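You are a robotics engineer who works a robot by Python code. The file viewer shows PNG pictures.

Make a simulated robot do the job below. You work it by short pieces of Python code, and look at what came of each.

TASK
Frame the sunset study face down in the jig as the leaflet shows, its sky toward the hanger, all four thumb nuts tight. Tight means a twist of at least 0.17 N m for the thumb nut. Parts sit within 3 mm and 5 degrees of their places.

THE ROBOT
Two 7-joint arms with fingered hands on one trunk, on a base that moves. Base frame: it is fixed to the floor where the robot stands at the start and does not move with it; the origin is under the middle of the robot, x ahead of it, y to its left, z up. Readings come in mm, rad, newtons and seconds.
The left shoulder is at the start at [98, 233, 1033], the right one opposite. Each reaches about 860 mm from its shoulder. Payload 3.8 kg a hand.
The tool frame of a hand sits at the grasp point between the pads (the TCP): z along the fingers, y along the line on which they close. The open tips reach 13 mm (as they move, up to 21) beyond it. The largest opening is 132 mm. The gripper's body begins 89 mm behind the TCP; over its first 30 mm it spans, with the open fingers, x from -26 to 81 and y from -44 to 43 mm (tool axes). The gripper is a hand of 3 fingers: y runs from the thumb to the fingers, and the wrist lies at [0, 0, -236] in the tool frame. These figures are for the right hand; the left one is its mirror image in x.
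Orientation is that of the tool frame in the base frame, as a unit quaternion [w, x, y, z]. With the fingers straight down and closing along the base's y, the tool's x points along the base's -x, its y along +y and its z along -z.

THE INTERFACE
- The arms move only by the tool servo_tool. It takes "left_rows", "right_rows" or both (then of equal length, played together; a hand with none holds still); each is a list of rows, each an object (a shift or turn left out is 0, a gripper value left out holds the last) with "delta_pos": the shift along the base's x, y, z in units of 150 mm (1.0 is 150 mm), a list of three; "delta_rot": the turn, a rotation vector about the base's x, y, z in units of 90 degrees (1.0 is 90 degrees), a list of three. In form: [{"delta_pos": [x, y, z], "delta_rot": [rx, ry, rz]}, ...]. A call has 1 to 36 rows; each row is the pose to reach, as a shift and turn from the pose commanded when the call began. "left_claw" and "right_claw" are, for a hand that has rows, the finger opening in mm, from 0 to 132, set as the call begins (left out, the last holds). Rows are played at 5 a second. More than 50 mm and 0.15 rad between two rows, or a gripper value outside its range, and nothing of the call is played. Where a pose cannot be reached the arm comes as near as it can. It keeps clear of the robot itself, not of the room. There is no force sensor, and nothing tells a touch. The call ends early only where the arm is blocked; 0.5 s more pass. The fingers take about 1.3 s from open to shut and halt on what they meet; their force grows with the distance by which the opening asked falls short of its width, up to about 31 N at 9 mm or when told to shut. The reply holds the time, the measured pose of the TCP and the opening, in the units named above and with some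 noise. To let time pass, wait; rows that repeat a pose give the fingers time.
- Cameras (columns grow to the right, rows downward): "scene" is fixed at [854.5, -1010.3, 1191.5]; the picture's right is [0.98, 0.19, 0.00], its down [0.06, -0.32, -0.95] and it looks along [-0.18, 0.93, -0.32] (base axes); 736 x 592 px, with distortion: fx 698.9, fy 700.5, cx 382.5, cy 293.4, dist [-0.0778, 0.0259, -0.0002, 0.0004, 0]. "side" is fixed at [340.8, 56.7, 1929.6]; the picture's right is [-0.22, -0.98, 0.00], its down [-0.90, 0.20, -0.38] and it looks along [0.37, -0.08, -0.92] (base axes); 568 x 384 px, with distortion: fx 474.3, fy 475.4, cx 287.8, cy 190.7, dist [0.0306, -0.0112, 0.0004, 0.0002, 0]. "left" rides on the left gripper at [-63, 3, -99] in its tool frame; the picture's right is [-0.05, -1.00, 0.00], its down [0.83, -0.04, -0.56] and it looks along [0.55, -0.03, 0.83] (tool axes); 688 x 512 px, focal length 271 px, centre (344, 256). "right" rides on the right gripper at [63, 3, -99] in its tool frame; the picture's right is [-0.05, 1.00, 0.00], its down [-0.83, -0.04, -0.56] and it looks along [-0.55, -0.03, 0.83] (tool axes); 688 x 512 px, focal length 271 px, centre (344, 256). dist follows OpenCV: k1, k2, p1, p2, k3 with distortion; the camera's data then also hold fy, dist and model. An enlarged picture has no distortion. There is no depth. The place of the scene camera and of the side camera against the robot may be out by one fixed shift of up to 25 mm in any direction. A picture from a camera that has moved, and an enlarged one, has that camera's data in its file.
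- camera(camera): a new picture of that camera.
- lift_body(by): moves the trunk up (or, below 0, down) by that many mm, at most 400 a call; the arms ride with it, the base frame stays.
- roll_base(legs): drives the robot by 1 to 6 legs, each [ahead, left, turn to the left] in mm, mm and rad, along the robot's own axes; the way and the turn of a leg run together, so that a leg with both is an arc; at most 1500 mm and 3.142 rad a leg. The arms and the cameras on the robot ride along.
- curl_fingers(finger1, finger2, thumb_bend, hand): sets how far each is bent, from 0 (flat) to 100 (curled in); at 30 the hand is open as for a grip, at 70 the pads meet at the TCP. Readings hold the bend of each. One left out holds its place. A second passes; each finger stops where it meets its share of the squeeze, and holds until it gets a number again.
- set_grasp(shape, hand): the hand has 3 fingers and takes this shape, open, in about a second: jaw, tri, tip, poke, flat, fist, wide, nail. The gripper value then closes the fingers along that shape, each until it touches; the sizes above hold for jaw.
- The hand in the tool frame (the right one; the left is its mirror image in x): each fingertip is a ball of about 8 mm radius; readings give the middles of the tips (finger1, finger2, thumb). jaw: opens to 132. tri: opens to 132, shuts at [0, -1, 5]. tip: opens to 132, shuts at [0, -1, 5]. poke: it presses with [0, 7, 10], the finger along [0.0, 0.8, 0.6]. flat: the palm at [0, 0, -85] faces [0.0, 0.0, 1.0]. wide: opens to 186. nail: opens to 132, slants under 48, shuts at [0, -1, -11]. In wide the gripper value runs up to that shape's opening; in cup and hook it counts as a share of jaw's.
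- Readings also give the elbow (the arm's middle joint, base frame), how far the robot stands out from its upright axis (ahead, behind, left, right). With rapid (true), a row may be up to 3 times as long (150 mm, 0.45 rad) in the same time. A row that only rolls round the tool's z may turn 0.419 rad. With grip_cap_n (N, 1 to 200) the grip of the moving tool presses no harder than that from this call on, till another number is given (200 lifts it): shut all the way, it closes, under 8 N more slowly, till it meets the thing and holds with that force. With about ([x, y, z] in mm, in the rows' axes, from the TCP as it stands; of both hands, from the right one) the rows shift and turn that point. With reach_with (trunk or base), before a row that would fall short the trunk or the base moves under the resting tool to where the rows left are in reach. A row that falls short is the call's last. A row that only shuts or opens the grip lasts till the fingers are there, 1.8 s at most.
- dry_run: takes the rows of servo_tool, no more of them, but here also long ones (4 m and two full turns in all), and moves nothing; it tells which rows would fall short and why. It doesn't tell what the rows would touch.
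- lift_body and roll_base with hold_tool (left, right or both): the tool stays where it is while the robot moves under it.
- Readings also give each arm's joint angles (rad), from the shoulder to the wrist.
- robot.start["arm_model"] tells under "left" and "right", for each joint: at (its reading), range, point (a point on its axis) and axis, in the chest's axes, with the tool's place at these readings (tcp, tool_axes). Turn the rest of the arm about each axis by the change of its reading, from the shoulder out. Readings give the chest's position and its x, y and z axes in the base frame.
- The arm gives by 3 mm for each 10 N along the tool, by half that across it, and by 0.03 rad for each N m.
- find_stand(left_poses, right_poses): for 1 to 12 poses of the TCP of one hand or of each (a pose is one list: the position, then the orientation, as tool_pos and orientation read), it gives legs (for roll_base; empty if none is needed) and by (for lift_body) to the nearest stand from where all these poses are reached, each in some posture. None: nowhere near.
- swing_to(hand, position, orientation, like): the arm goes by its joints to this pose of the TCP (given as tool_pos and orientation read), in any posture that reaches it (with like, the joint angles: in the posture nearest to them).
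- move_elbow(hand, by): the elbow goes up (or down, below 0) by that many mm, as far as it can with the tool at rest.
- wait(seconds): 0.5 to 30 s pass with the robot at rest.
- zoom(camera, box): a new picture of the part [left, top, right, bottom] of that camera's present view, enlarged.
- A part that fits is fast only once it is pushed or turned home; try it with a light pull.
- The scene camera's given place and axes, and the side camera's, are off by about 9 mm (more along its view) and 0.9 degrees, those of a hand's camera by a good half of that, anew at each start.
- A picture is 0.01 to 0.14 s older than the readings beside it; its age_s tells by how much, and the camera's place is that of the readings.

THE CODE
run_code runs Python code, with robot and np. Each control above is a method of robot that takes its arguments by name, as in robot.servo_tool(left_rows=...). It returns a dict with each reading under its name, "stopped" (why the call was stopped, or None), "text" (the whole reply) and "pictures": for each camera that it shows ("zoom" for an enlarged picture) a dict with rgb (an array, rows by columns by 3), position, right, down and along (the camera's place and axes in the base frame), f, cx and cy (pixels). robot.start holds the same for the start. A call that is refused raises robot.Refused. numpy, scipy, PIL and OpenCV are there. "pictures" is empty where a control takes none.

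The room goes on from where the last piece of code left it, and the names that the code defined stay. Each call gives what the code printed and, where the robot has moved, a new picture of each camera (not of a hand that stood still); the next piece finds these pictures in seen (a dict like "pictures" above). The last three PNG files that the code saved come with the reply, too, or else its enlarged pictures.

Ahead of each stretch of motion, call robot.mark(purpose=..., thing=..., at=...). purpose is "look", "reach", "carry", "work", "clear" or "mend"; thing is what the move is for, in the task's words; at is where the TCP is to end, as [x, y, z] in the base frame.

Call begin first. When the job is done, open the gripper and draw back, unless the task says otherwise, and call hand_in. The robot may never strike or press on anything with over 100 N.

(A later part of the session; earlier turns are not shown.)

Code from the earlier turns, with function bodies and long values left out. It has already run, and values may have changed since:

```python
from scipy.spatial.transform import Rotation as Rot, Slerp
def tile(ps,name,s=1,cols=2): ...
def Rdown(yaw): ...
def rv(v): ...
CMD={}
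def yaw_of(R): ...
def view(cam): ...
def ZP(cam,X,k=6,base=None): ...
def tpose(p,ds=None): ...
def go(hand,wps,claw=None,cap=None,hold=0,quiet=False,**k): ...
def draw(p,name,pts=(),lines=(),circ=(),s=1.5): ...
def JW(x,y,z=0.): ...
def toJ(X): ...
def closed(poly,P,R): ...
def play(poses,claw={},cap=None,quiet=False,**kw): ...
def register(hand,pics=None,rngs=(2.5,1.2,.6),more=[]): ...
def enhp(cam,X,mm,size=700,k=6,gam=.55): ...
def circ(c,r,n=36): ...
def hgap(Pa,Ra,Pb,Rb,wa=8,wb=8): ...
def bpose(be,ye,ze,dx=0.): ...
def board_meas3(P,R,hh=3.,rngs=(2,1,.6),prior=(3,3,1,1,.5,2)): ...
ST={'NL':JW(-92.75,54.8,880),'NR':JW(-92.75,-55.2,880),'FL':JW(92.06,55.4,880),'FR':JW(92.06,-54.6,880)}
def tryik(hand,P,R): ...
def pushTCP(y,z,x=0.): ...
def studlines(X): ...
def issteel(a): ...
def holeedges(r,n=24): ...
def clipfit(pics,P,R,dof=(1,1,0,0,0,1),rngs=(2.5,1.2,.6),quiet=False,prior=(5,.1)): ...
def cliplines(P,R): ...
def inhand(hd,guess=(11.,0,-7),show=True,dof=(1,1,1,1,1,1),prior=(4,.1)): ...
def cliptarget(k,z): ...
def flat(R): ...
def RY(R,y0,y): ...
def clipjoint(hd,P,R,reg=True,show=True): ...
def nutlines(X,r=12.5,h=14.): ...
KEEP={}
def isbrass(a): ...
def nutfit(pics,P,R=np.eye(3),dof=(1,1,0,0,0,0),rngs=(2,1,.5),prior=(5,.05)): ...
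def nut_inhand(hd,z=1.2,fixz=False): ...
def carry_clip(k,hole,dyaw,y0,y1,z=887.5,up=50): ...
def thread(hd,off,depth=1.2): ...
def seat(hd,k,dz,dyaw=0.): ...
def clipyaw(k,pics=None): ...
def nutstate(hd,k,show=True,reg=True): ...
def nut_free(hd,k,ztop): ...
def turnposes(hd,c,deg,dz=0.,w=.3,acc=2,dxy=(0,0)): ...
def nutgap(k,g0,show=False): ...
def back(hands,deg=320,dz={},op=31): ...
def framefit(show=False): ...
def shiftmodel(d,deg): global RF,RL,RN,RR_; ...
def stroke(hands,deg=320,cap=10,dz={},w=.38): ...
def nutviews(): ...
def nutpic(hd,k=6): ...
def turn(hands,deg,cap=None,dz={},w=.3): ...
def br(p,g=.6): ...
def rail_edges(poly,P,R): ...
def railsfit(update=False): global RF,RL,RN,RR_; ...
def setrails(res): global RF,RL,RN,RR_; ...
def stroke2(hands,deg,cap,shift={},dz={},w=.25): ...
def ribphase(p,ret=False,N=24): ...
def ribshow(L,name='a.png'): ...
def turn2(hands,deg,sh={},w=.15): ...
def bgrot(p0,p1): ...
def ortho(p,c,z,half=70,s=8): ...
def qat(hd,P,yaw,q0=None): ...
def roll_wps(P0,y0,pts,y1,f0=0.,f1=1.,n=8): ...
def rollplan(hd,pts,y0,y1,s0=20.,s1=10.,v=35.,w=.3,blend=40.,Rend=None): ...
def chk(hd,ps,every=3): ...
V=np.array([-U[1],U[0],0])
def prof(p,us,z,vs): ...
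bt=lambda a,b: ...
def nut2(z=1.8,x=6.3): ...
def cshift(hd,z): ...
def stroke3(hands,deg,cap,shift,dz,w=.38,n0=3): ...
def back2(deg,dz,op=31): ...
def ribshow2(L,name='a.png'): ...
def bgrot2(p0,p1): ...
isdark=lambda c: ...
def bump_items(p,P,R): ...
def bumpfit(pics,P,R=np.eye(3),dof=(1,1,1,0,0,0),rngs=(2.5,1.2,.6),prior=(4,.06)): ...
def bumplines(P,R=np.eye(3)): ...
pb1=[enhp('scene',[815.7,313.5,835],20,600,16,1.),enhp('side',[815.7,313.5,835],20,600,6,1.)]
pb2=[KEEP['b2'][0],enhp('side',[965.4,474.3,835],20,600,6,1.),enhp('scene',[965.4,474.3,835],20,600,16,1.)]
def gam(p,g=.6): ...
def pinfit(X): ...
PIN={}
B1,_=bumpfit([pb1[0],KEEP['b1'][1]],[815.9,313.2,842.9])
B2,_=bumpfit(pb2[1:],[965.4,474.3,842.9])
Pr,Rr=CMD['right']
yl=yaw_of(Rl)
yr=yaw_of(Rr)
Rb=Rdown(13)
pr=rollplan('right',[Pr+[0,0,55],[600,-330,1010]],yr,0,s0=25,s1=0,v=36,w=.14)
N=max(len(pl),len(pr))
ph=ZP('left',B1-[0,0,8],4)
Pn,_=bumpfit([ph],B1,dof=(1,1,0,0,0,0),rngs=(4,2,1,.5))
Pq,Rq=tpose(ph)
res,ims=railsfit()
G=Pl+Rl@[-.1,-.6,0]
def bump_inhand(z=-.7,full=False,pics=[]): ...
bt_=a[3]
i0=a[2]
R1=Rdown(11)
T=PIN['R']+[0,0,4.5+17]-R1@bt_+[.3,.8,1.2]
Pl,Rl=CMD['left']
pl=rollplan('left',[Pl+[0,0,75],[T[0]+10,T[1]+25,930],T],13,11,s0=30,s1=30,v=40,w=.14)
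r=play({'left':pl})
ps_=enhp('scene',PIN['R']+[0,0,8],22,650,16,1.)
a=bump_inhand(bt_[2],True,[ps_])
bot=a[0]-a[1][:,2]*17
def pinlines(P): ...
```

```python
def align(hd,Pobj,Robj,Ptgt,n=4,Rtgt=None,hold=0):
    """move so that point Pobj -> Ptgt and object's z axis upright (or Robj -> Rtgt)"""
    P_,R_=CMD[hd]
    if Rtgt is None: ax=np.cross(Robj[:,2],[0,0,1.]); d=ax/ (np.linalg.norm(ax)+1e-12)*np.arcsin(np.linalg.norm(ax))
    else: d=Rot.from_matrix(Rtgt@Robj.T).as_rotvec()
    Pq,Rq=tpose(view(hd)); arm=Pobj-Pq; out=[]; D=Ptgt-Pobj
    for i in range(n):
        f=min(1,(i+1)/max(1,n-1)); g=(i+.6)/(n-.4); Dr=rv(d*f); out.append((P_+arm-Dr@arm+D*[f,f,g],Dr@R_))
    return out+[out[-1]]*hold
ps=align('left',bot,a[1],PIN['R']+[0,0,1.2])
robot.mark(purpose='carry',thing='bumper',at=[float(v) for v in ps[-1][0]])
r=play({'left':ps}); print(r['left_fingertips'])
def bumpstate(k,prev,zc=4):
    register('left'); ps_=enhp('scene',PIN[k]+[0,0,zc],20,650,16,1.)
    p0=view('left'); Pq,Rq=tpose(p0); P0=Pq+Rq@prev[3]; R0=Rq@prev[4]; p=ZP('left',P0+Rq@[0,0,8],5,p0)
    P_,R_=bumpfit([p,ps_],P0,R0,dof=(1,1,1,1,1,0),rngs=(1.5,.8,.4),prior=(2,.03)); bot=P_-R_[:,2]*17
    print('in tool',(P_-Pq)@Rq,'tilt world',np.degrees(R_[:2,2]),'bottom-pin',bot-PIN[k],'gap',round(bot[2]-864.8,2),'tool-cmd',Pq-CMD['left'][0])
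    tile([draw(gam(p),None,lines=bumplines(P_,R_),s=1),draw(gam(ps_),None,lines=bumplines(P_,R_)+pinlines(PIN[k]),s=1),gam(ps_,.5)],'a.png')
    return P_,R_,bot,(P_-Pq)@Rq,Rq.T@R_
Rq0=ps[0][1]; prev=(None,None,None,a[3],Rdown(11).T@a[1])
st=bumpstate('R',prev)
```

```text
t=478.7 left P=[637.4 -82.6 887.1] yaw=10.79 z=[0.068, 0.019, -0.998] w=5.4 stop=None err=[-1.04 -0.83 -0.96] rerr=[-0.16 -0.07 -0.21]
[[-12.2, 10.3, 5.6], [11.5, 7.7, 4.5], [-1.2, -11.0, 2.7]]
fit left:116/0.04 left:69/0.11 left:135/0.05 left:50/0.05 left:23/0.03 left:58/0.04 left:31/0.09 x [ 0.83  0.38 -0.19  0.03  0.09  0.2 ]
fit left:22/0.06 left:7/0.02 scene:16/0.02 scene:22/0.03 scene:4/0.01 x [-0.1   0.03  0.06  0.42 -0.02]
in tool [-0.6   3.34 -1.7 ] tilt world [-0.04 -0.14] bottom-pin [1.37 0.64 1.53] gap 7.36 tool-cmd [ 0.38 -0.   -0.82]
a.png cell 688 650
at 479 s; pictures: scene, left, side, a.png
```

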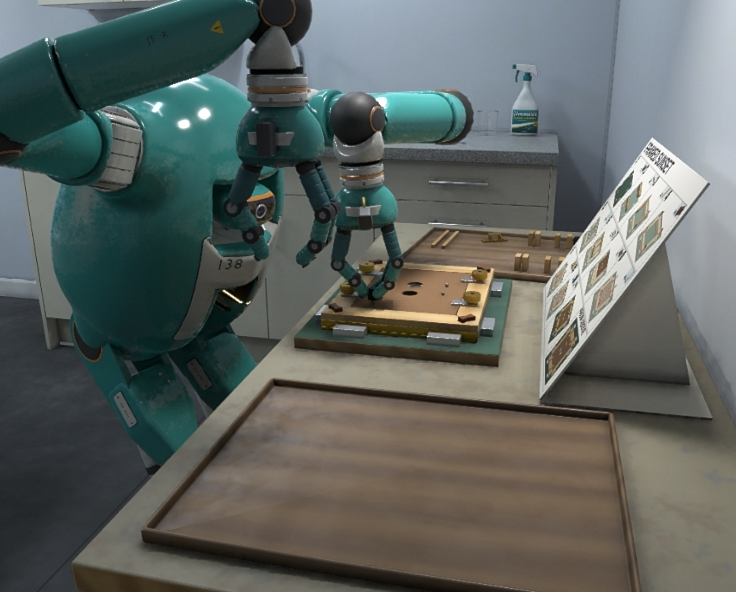

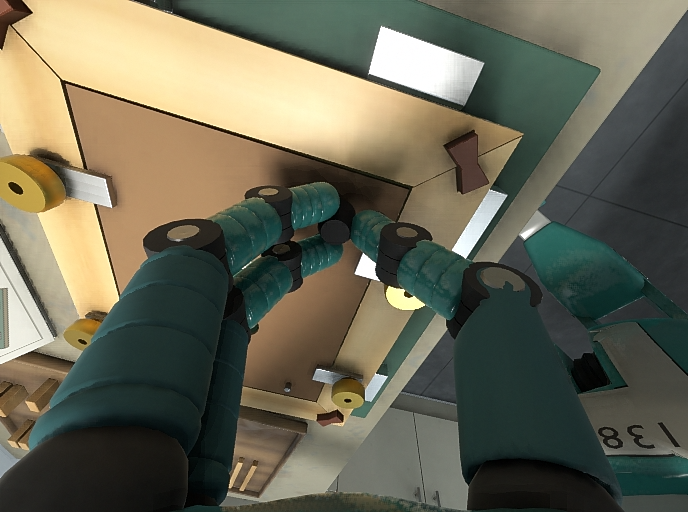

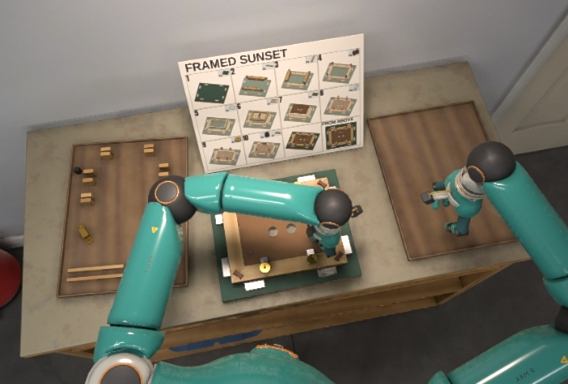

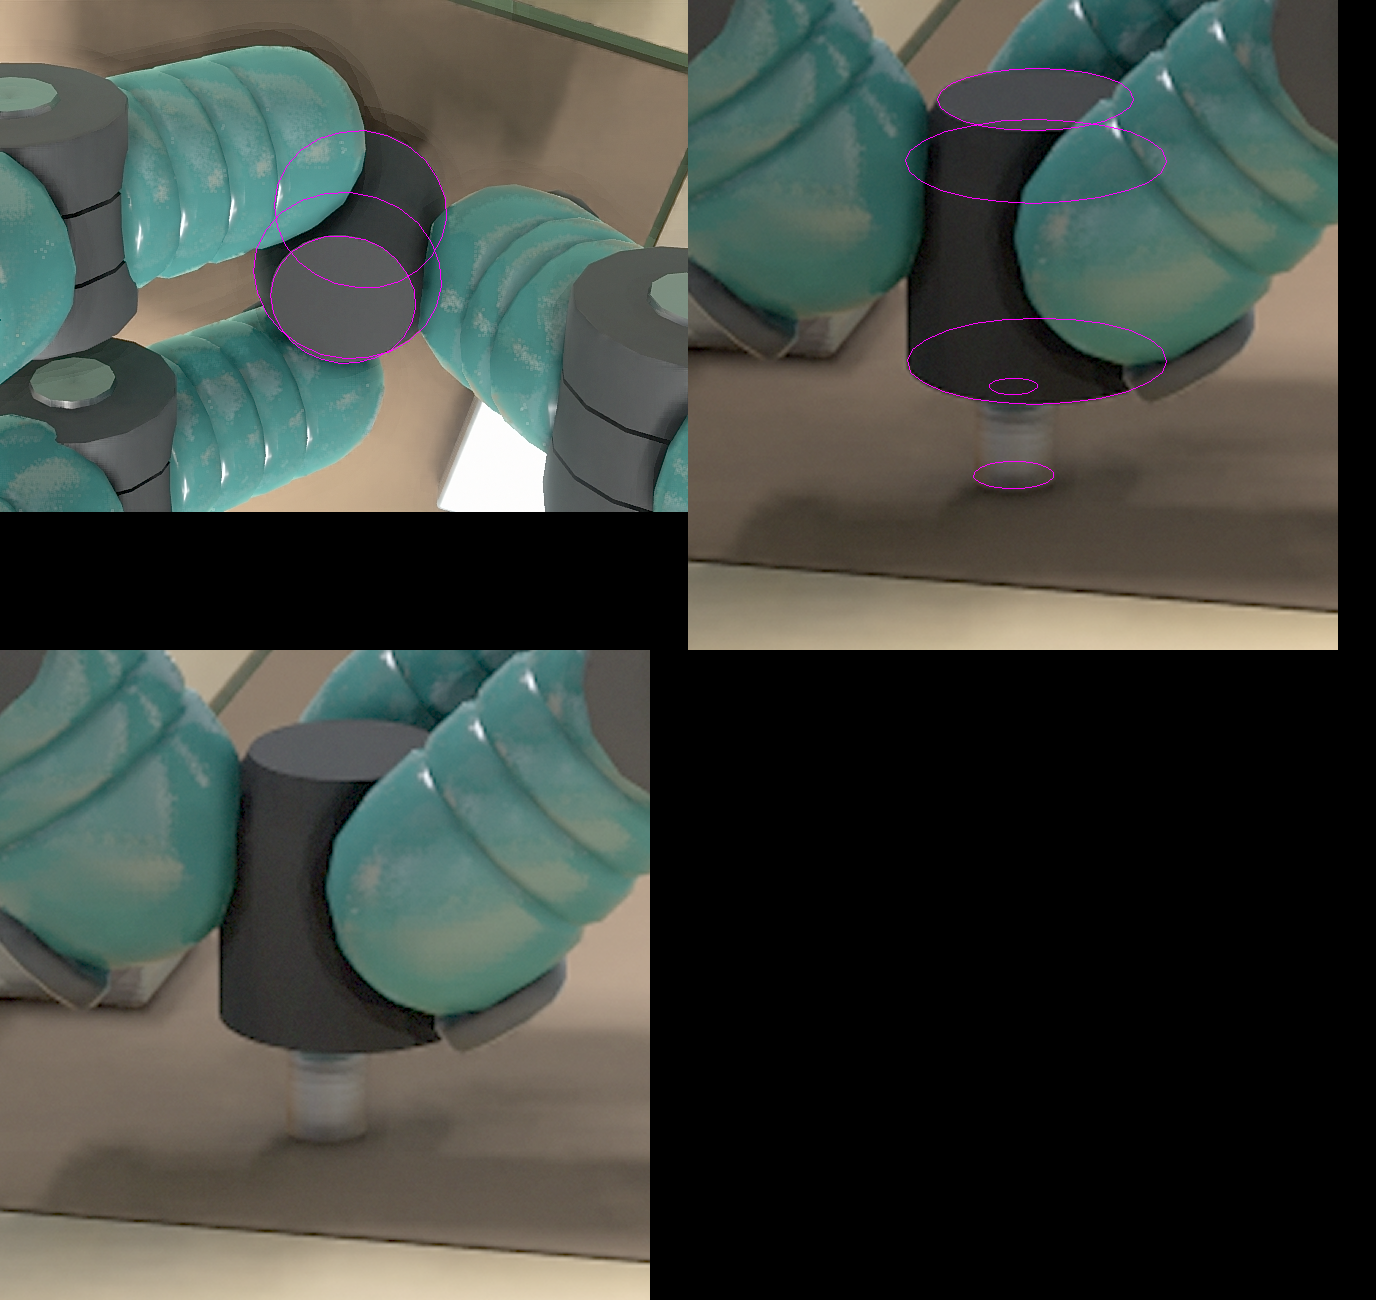

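```python
P_,R_=CMD['left']; off=st[2]-PIN['R']; d=-off*[.75,.75,0]
ps=[(P_+d*f+[0,0,-z],R_) for f,z in((.8,.2),(1,.7),(1,1.8),(1,3.3),(1,4.8),(1,6.3),(1,7.4))]
robot.mark(purpose='carry',thing='bumper',at=[float(v) for v in ps[-1][0]])
r=play({'left':ps}); print(r['left_fingertips'])
st=bumpstate('R',st,0)
```

```text
t=480.4 left P=[636.4 -83.4 879.1] yaw=10.79 z=[0.068, 0.019, -0.998] w=5.3 stop=None err=[-1.01 -1.15 -1.56] rerr=[-0.16 -0.07 -0.21]
[[-12.2, 10.3, 5.6], [11.5, 7.7, 4.5], [-1.2, -11.0, 2.7]]
fit left:94/0.04 left:58/0.11 left:142/0.04 left:43/0.05 left:24/0.04 left:55/0.04 left:33/0.08 x [ 0.78  0.81  0.45 -0.02  0.27  0.21]
fit left:23/0.04 left:3/0.16 scene:16/0.03 scene:1/0.01 scene:4/0.05 x [ 0.05 -0.18  0.28 -2.36  0.14]
in tool [-0.78  3.38 -1.98] tilt world [0.11 1.24] bottom-pin [ 0.19 -0.38 -5.64] gap 0.19 tool-cmd [ 0.21  0.05 -0.88]
a.png cell 688 650
at 480 s; pictures: scene, left, side, a.png
```

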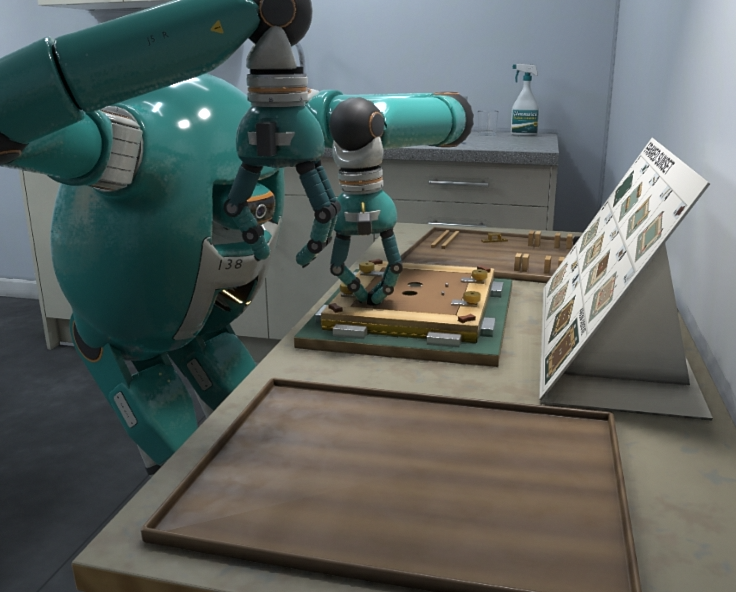

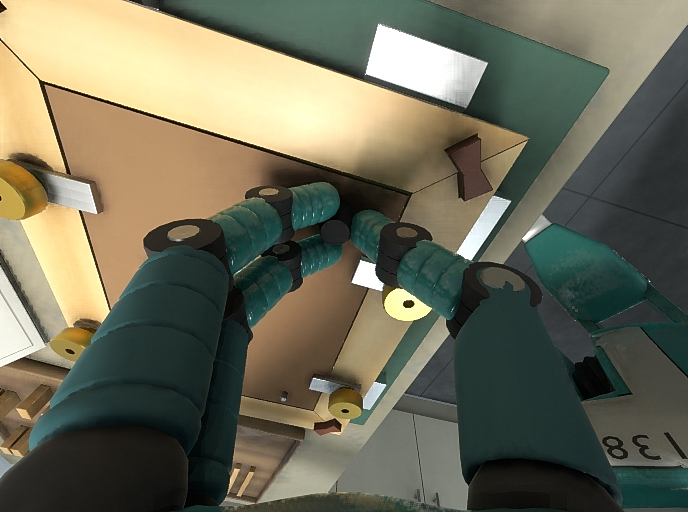

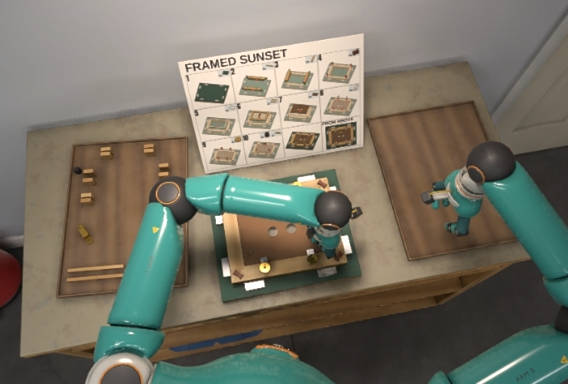

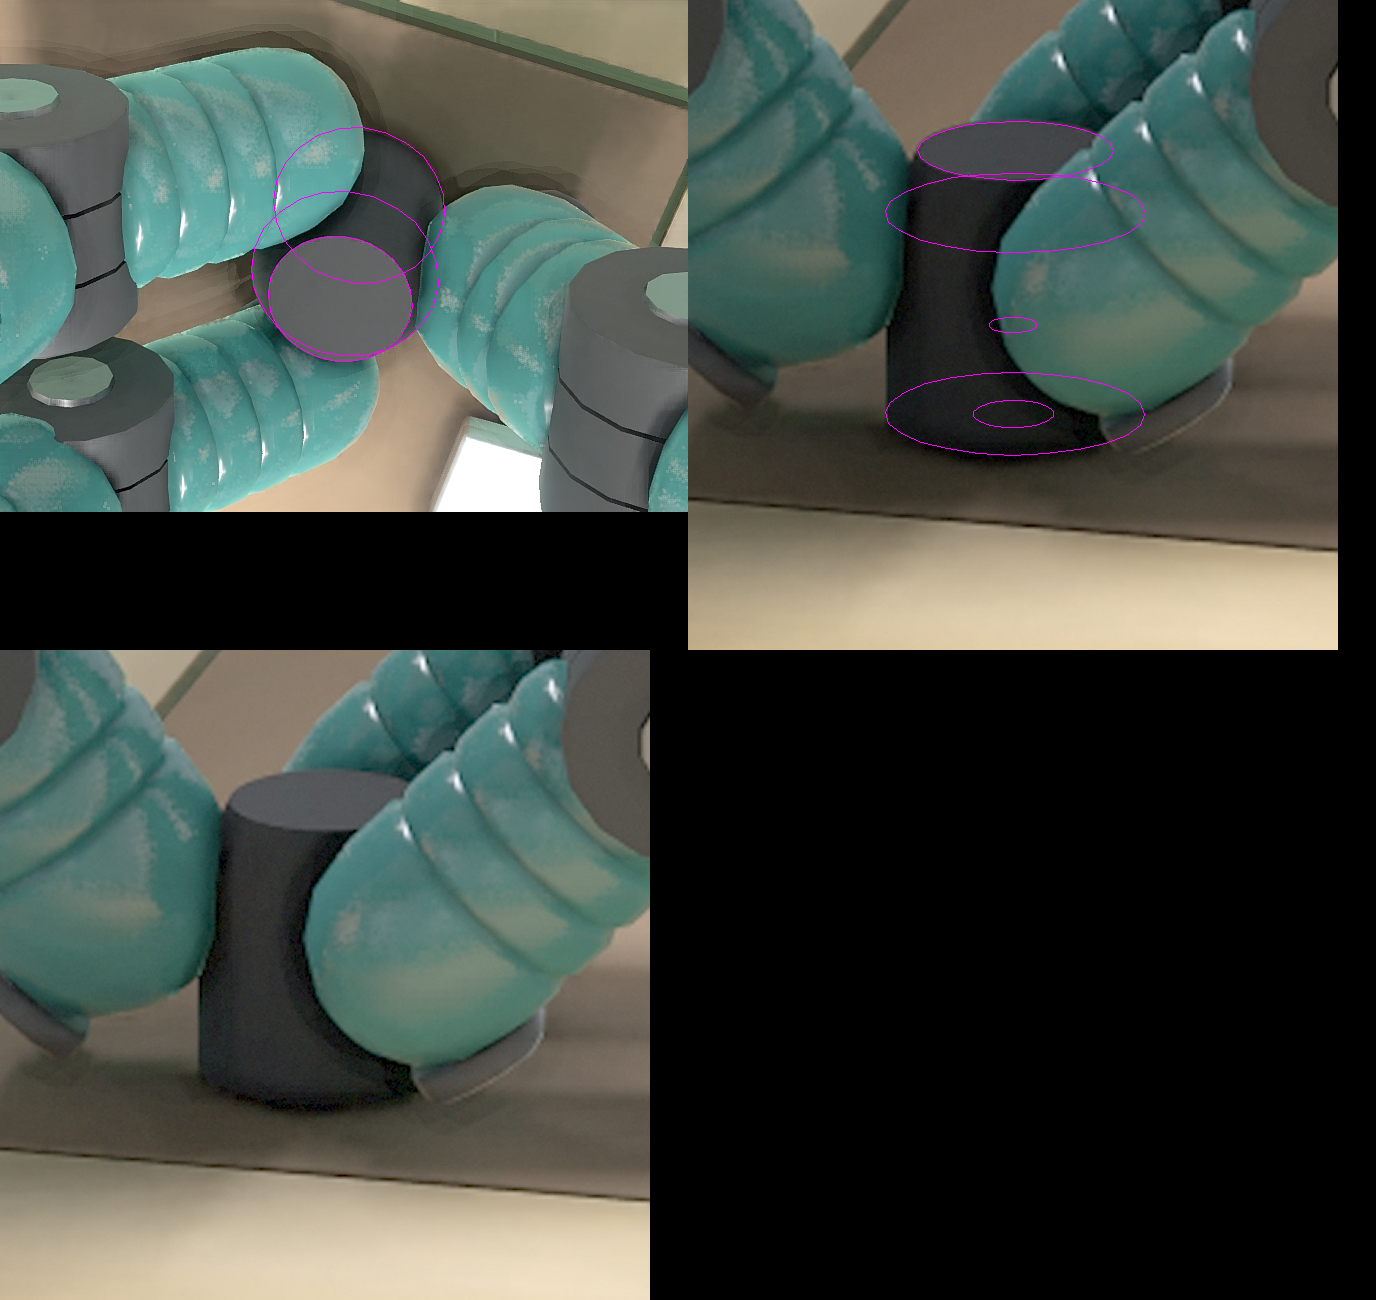

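```python
P_,R_=CMD['left']
ps=[(P_+[0,0,-z],R_) for z in(1.2,2.5,3.5,3.5)]
robot.mark(purpose='work',thing='bumper',at=[float(v) for v in ps[-1][0]])
r=play({'left':ps}); print(r['left_fingertips'])
st=bumpstate('R',st,0); ZP0=P_[2]
```

```text
t=481.2 left P=[635.5 -83.3 878.4] yaw=10.95 z=[0.069, 0.018, -0.997] w=5.6 stop=None err=[-1.91 -1.05  1.24] rerr=[-0.24 -0.16 -0.05]
[[-12.0, 10.2, 3.8], [11.5, 7.7, 4.5], [-1.2, -11.0, 2.7]]
fit left:92/0.03 left:62/0.11 left:142/0.04 left:43/0.05 left:25/0.05 left:54/0.06 left:33/0.08 x [ 1.25  0.75 -0.47  0.    0.12  0.1 ]
fit left:21/0.04 left:4/0.22 scene:17/0.03 scene:7/0.04 scene:3/0.01 x [-0.08  0.19  0.56  1.42  0.08]
in tool [-0.58  3.37 -2.54] tilt world [0.06 0.5 ] bottom-pin [ 0.02 -0.31 -6.  ] gap -0.17 tool-cmd [ 0.12 -0.28  1.7 ]
a.png cell 688 650
at 481 s; pictures: scene, side, a.png
```

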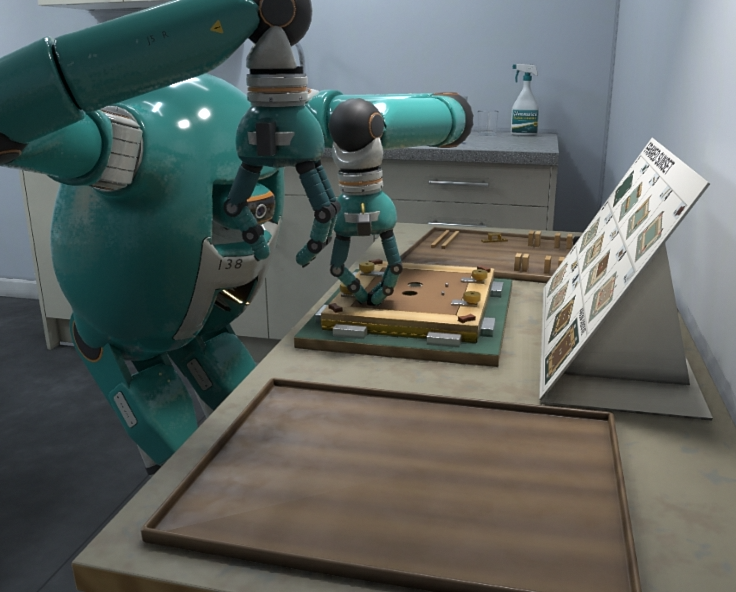

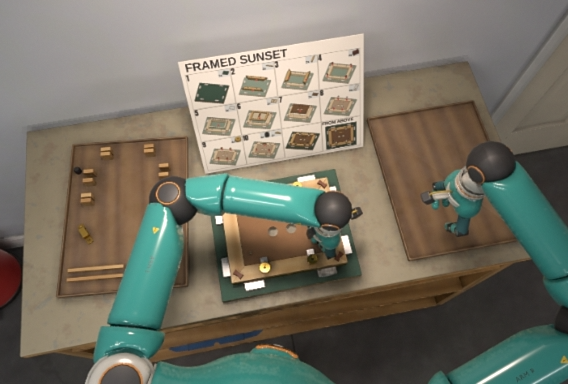

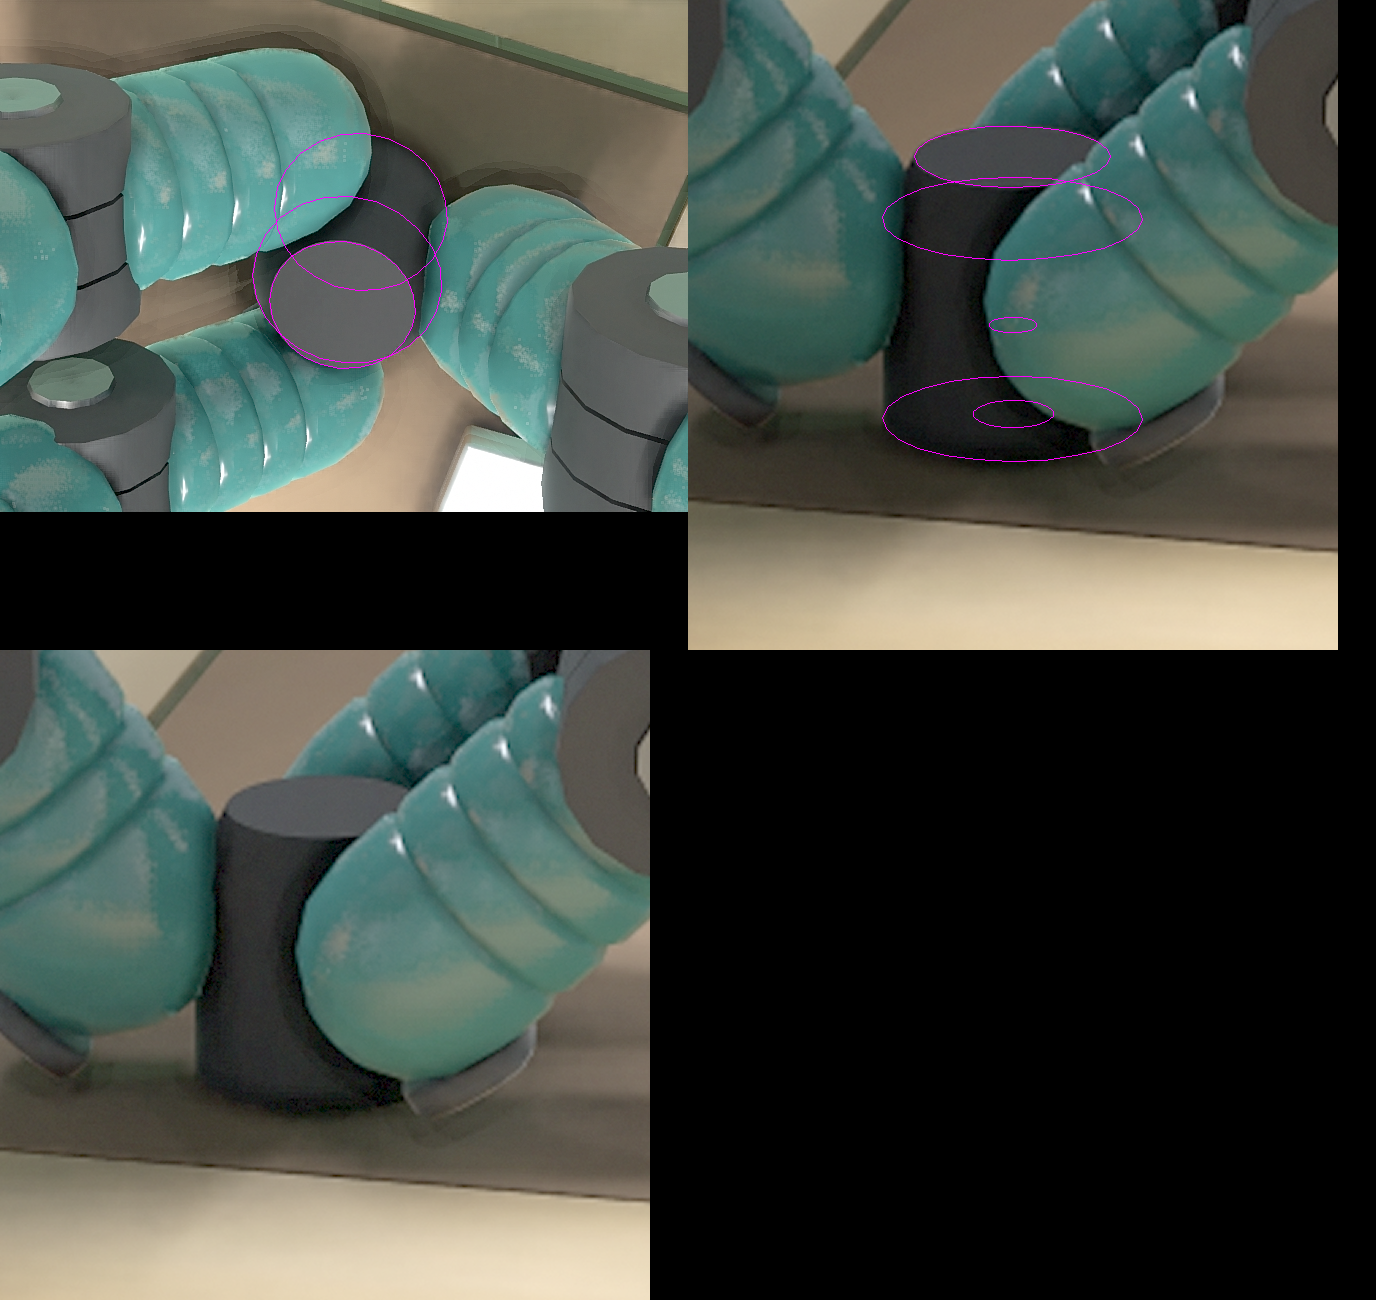

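```python
P_,R_=CMD['left']
ps=[(P_+[0,0,z],R_) for z in(1.6,3.0,3.9)]
r=play({'left':ps}); print(r['left_fingertips'])
st=bumpstate('R',st,0)
```

```text
t=482.2 left P=[635.8 -83.1 879.8] yaw=10.95 z=[0.068, 0.019, -0.998] w=4.1 stop=None err=[-1.61 -0.85 -1.26] rerr=[-0.17 -0.07 -0.05]
[[-12.9, 9.9, 4.4], [11.5, 7.7, 4.5], [-0.5, -11.0, 3.6]]
fit left:94/0.04 left:65/0.11 left:146/0.04 left:45/0.05 left:23/0.04 left:55/0.05 left:32/0.08 x [ 1.09  0.5  -0.32 -0.01  0.15  0.11]
fit left:24/0.05 left:3/0.23 scene:16/0.02 scene:4/0.34 scene:4/0.04 x [ 0.15  0.09 -0.95 -0.52 -0.35]
in tool [-0.53  3.47 -1.58] tilt world [-0.06  0.68] bottom-pin [-0.04 -0.26 -5.88] gap -0.05 tool-cmd [-0.14 -0.27 -1.12]
a.png cell 688 650
at 482 s; pictures: scene, side, a.png
```

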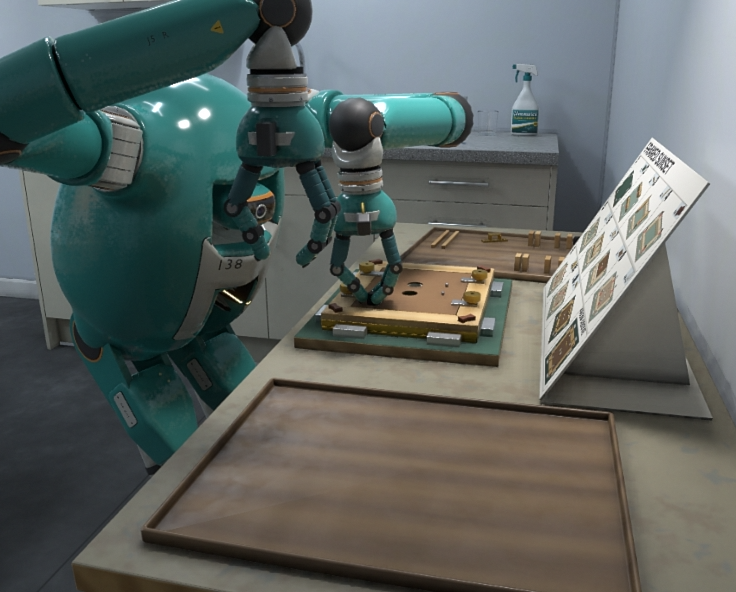

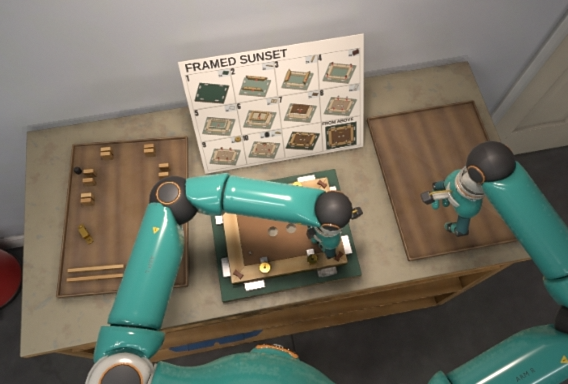

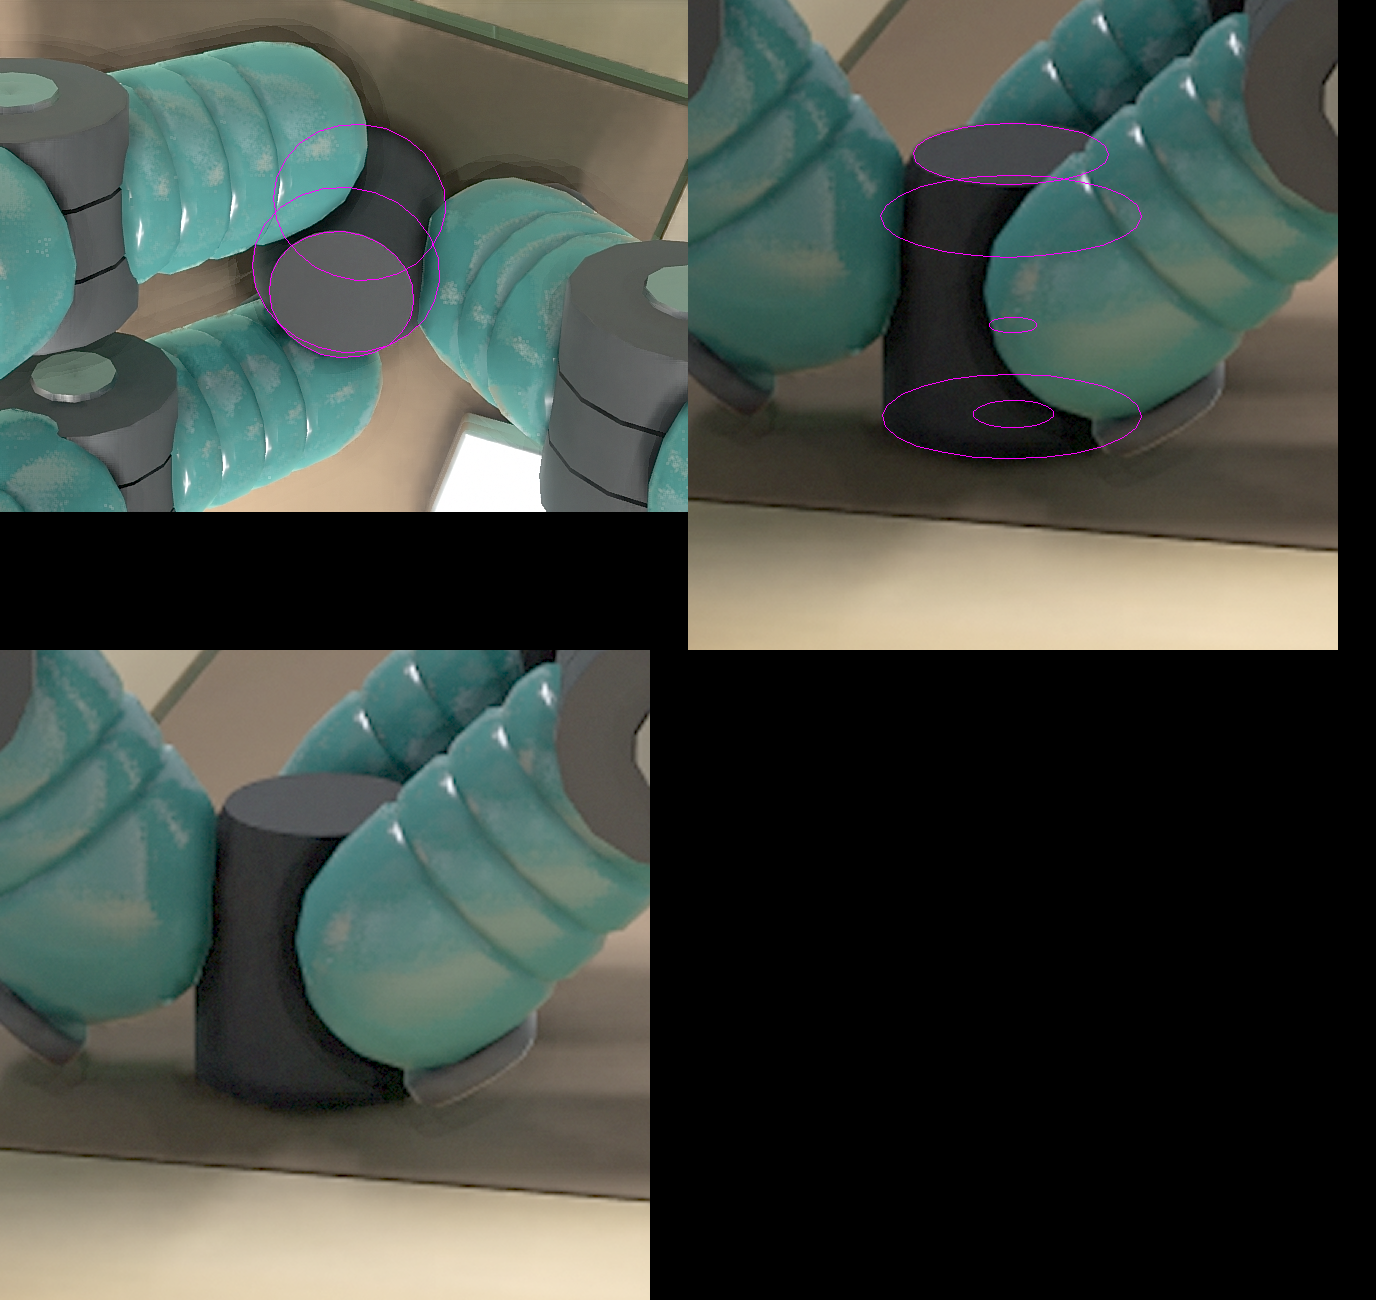

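```python
P_,R_=CMD['left']
r=play({'left':[(P_+[0,0,z],R_) for z in(.7,1.3)]}); print(r['left_fingertips'])
st=bumpstate('R',st,0)
```

```text
t=482.6 left P=[635.8 -83.  880.3] yaw=10.95 z=[0.068, 0.019, -0.998] w=3.7 stop=None err=[-1.61 -0.75 -2.06] rerr=[-0.17 -0.07 -0.05]
[[-12.9, 9.9, 4.4], [11.5, 7.7, 4.5], [-0.5, -11.0, 3.6]]
fit left:94/0.05 left:66/0.11 left:143/0.04 left:45/0.05 left:25/0.05 left:55/0.05 left:32/0.08 x [ 1.05  0.48 -0.27 -0.02  0.18  0.11]
fit left:20/0.03 left:2/0.26 scene:15/0.04 scene:5/0.03 scene:4/0.02 x [-0.02 -0.06 -0.31 -0.08  0.44]
in tool [-0.59  3.42 -1.27] tilt world [0.23 0.72] bottom-pin [-0.16 -0.3  -5.64] gap 0.19 tool-cmd [-0.15 -0.24 -1.87]
a.png cell 688 650
at 483 s; pictures: scene, side, a.png
```

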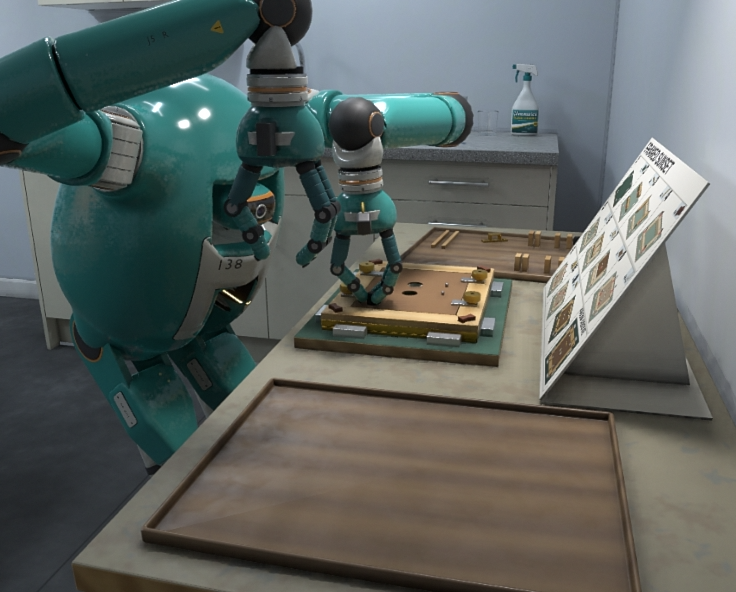

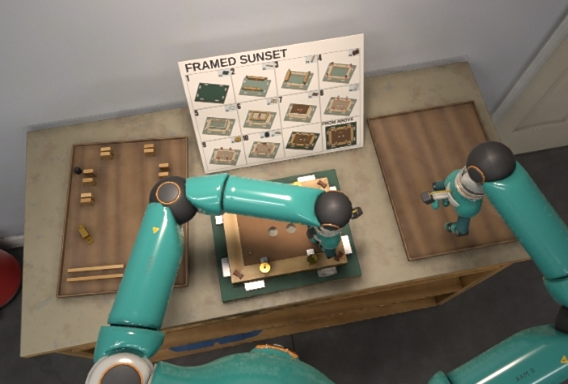

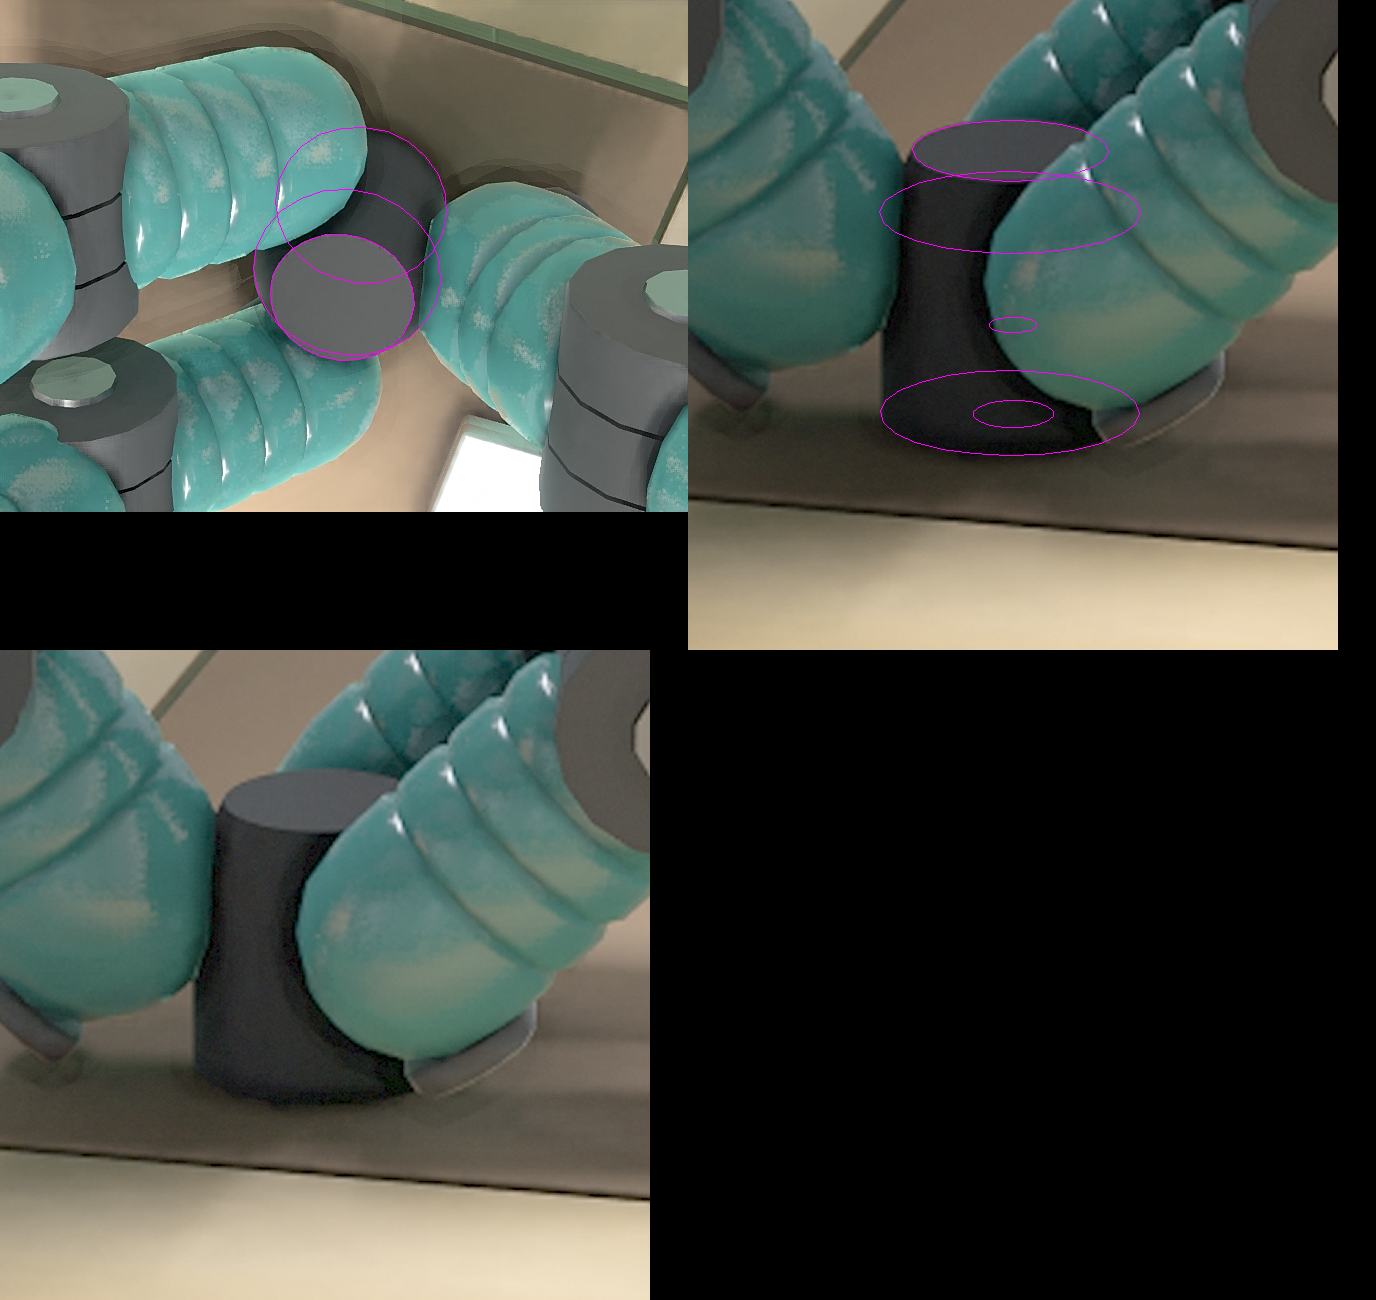

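```python
Pl,Rl=CMD['left']; Rb=Rdown(331); T=B2-Rb@[0,2.7,0]-1.2*V+[.2,.8,0]; T[2]=876
P1=Pl+[0,0,-1.]; old=CMD['left']; CMD['left']=(P1,Rl)
pl=[(P1,Rl)]*2+rollplan('left',[P1+[0,0,52],[T[0]-15,T[1]-30,930],T],11,331,s0=24,s1=15,v=42,w=.3,Rend=Rb); CMD['left']=old; chk('left',pl)
print(np.degrees(Rot.from_matrix(pl[-1][1]@Rb.T).as_rotvec()))
robot.mark(purpose='reach',thing='bumper',at=[float(v) for v in T])
r=play({'left':pl},{'left':18},rapid=True); print(r['left_fingertips'],r['left_joint angles'])
ph=ZP('left',B2-[0,0,8],3.5); ps_=enhp('scene',PIN['R'],20,600,16,1.); pd=enhp('side',PIN['R'],20,600,6,1.)
Pn,_=bumpfit([ph],B2,dof=(1,1,0,0,0,0),rngs=(4,2,1,.5)); Pq,Rq=tpose(ph); print('hand',Pn,'in tool',(Pn-Pq)@Rq,Pq-CMD['left'][0])
Pb,Rb_=bumpfit([ps_,pd],PIN['R']+[0,0,11.2],dof=(1,1,1,1,1,0)); print('first bumper',Pb-PIN['R'],Pb[2]-17,np.degrees(Rb_[:2,2]))
tile([draw(gam(ph),None,lines=bumplines(Pn),s=1),draw(gam(ps_),None,lines=bumplines(Pb,Rb_),s=1)],'a.png')
```

```text
left 26 rows; max step [39.8   0.29] end q [ 1.81  1.51 -1.46  0.99 -1.32  1.49  2.87] maxerr 0.0
[-0.  0. -0.]
t=488.2 left P=[961.  473.9 874.5] yaw=-28.98 z=[-0.001, 0.002, -1.0] w=18.5 stop=None err=[-1.97 -1.28 -1.5 ] rerr=[0.1  0.06 0.02]
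[[-12.1, 16.7, 5.3], [12.4, 16.8, 4.8], [0.0, -18.2, 4.2]] [1.707, 1.503, -1.292, 1.002, -1.389, 1.532, 2.883]
fit left:22/0.02 left:24/0.02 left:13/0.02 x [-0.92 -0.03]
hand [964.36 474.23 842.93] in tool [ 0.6   2.61 32.57] [-1.19 -0.27 -0.5 ]
fit scene:36/0.02 scene:24/0.03 scene:20/0.03 side:36/0.05 side:21/0.09 side:20/0.10 x [ 0.72 -0.6  -0.02 -0.39 -0.2 ]
first bumper [ 0.72 -0.6  11.18] 864.8078297892238 [-0.11  0.22]
a.png cell 688 600
at 488 s; pictures: scene, left, side, a.png
```

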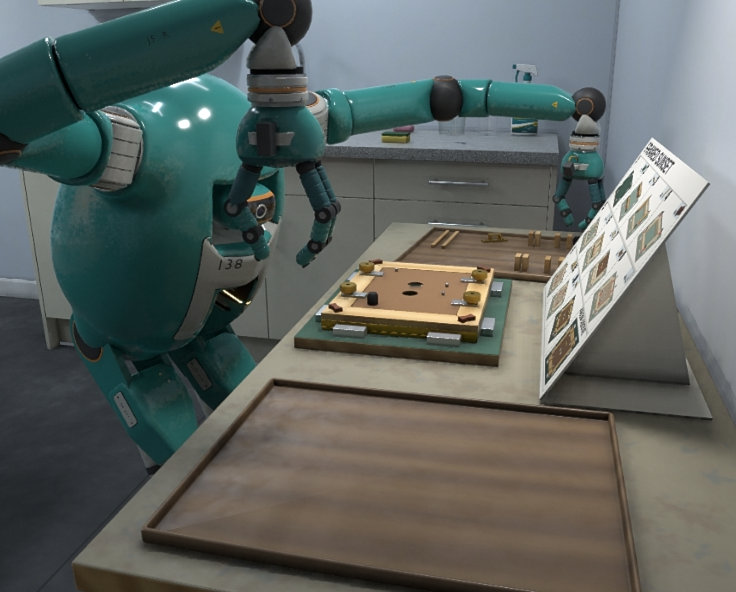

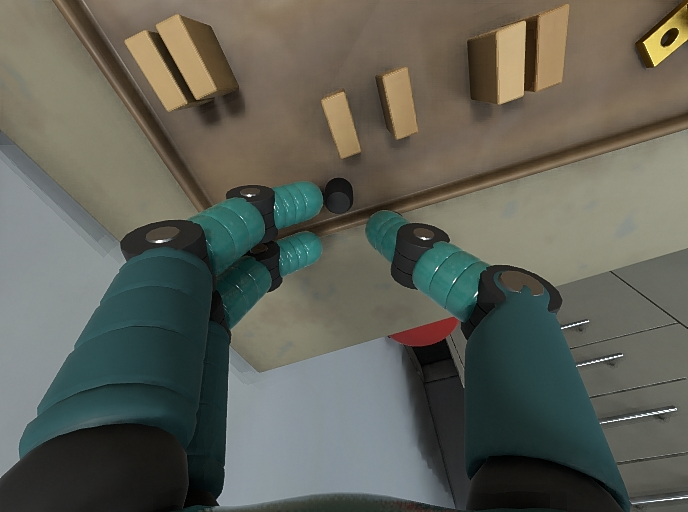

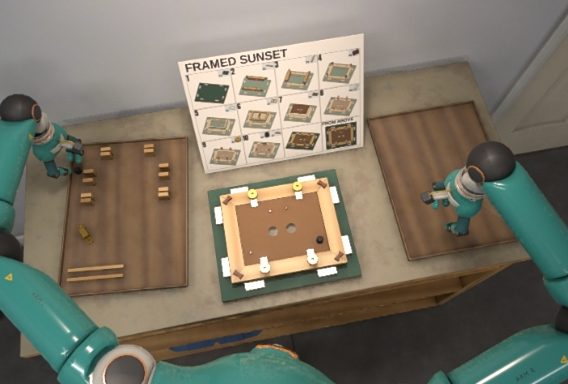

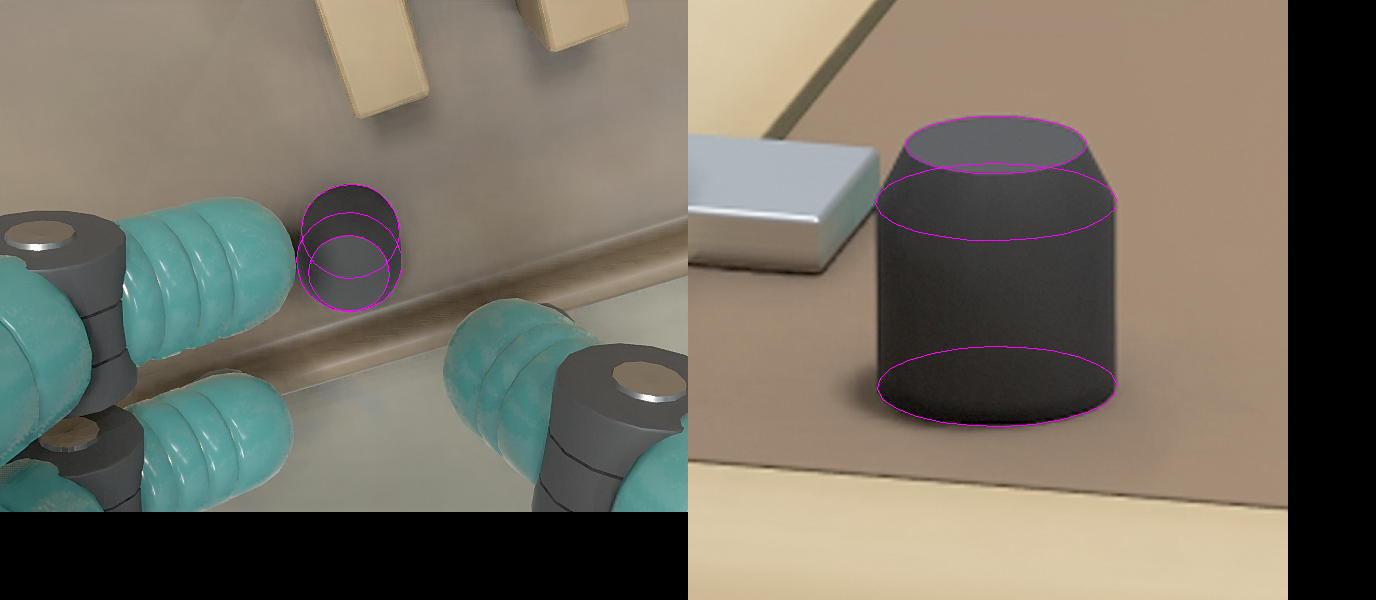

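```python
Pl,Rl=CMD['left']; G=Pl+Rl@[-.5,0,0]; G[2]=843.0
r=go('left',[(G,Rl)],v=9); print(r['left_fingertips'])
a=bump_inhand(); tile([a[2],gam(ZP('left',B2,2.5))],'a.png')
```

```text
t=489.8 left P=[963.3 473.5 842.1] yaw=-29.07 z=[-0.001, 0.002, -1.0] w=18.5 stop=None err=[ 0.57 -1.24 -0.9 ] rerr=[ 0.1   0.06 -0.07]
[[-12.1, 16.7, 5.3], [12.4, 16.8, 4.8], [0.0, -18.2, 4.2]]
fit left:31/0.03 left:24/0.01 left:17/0.02 x [-1.13  0.81  0.15]
bumper top in tool [ 0.16  1.31 -0.85] tilt [-0.  0.] world [964.61 473.35 843.35] tool-cmd [ 0.65 -0.89 -0.5 ]
a.png cell 688 512
at 490 s; pictures: scene, left, side, a.png
```

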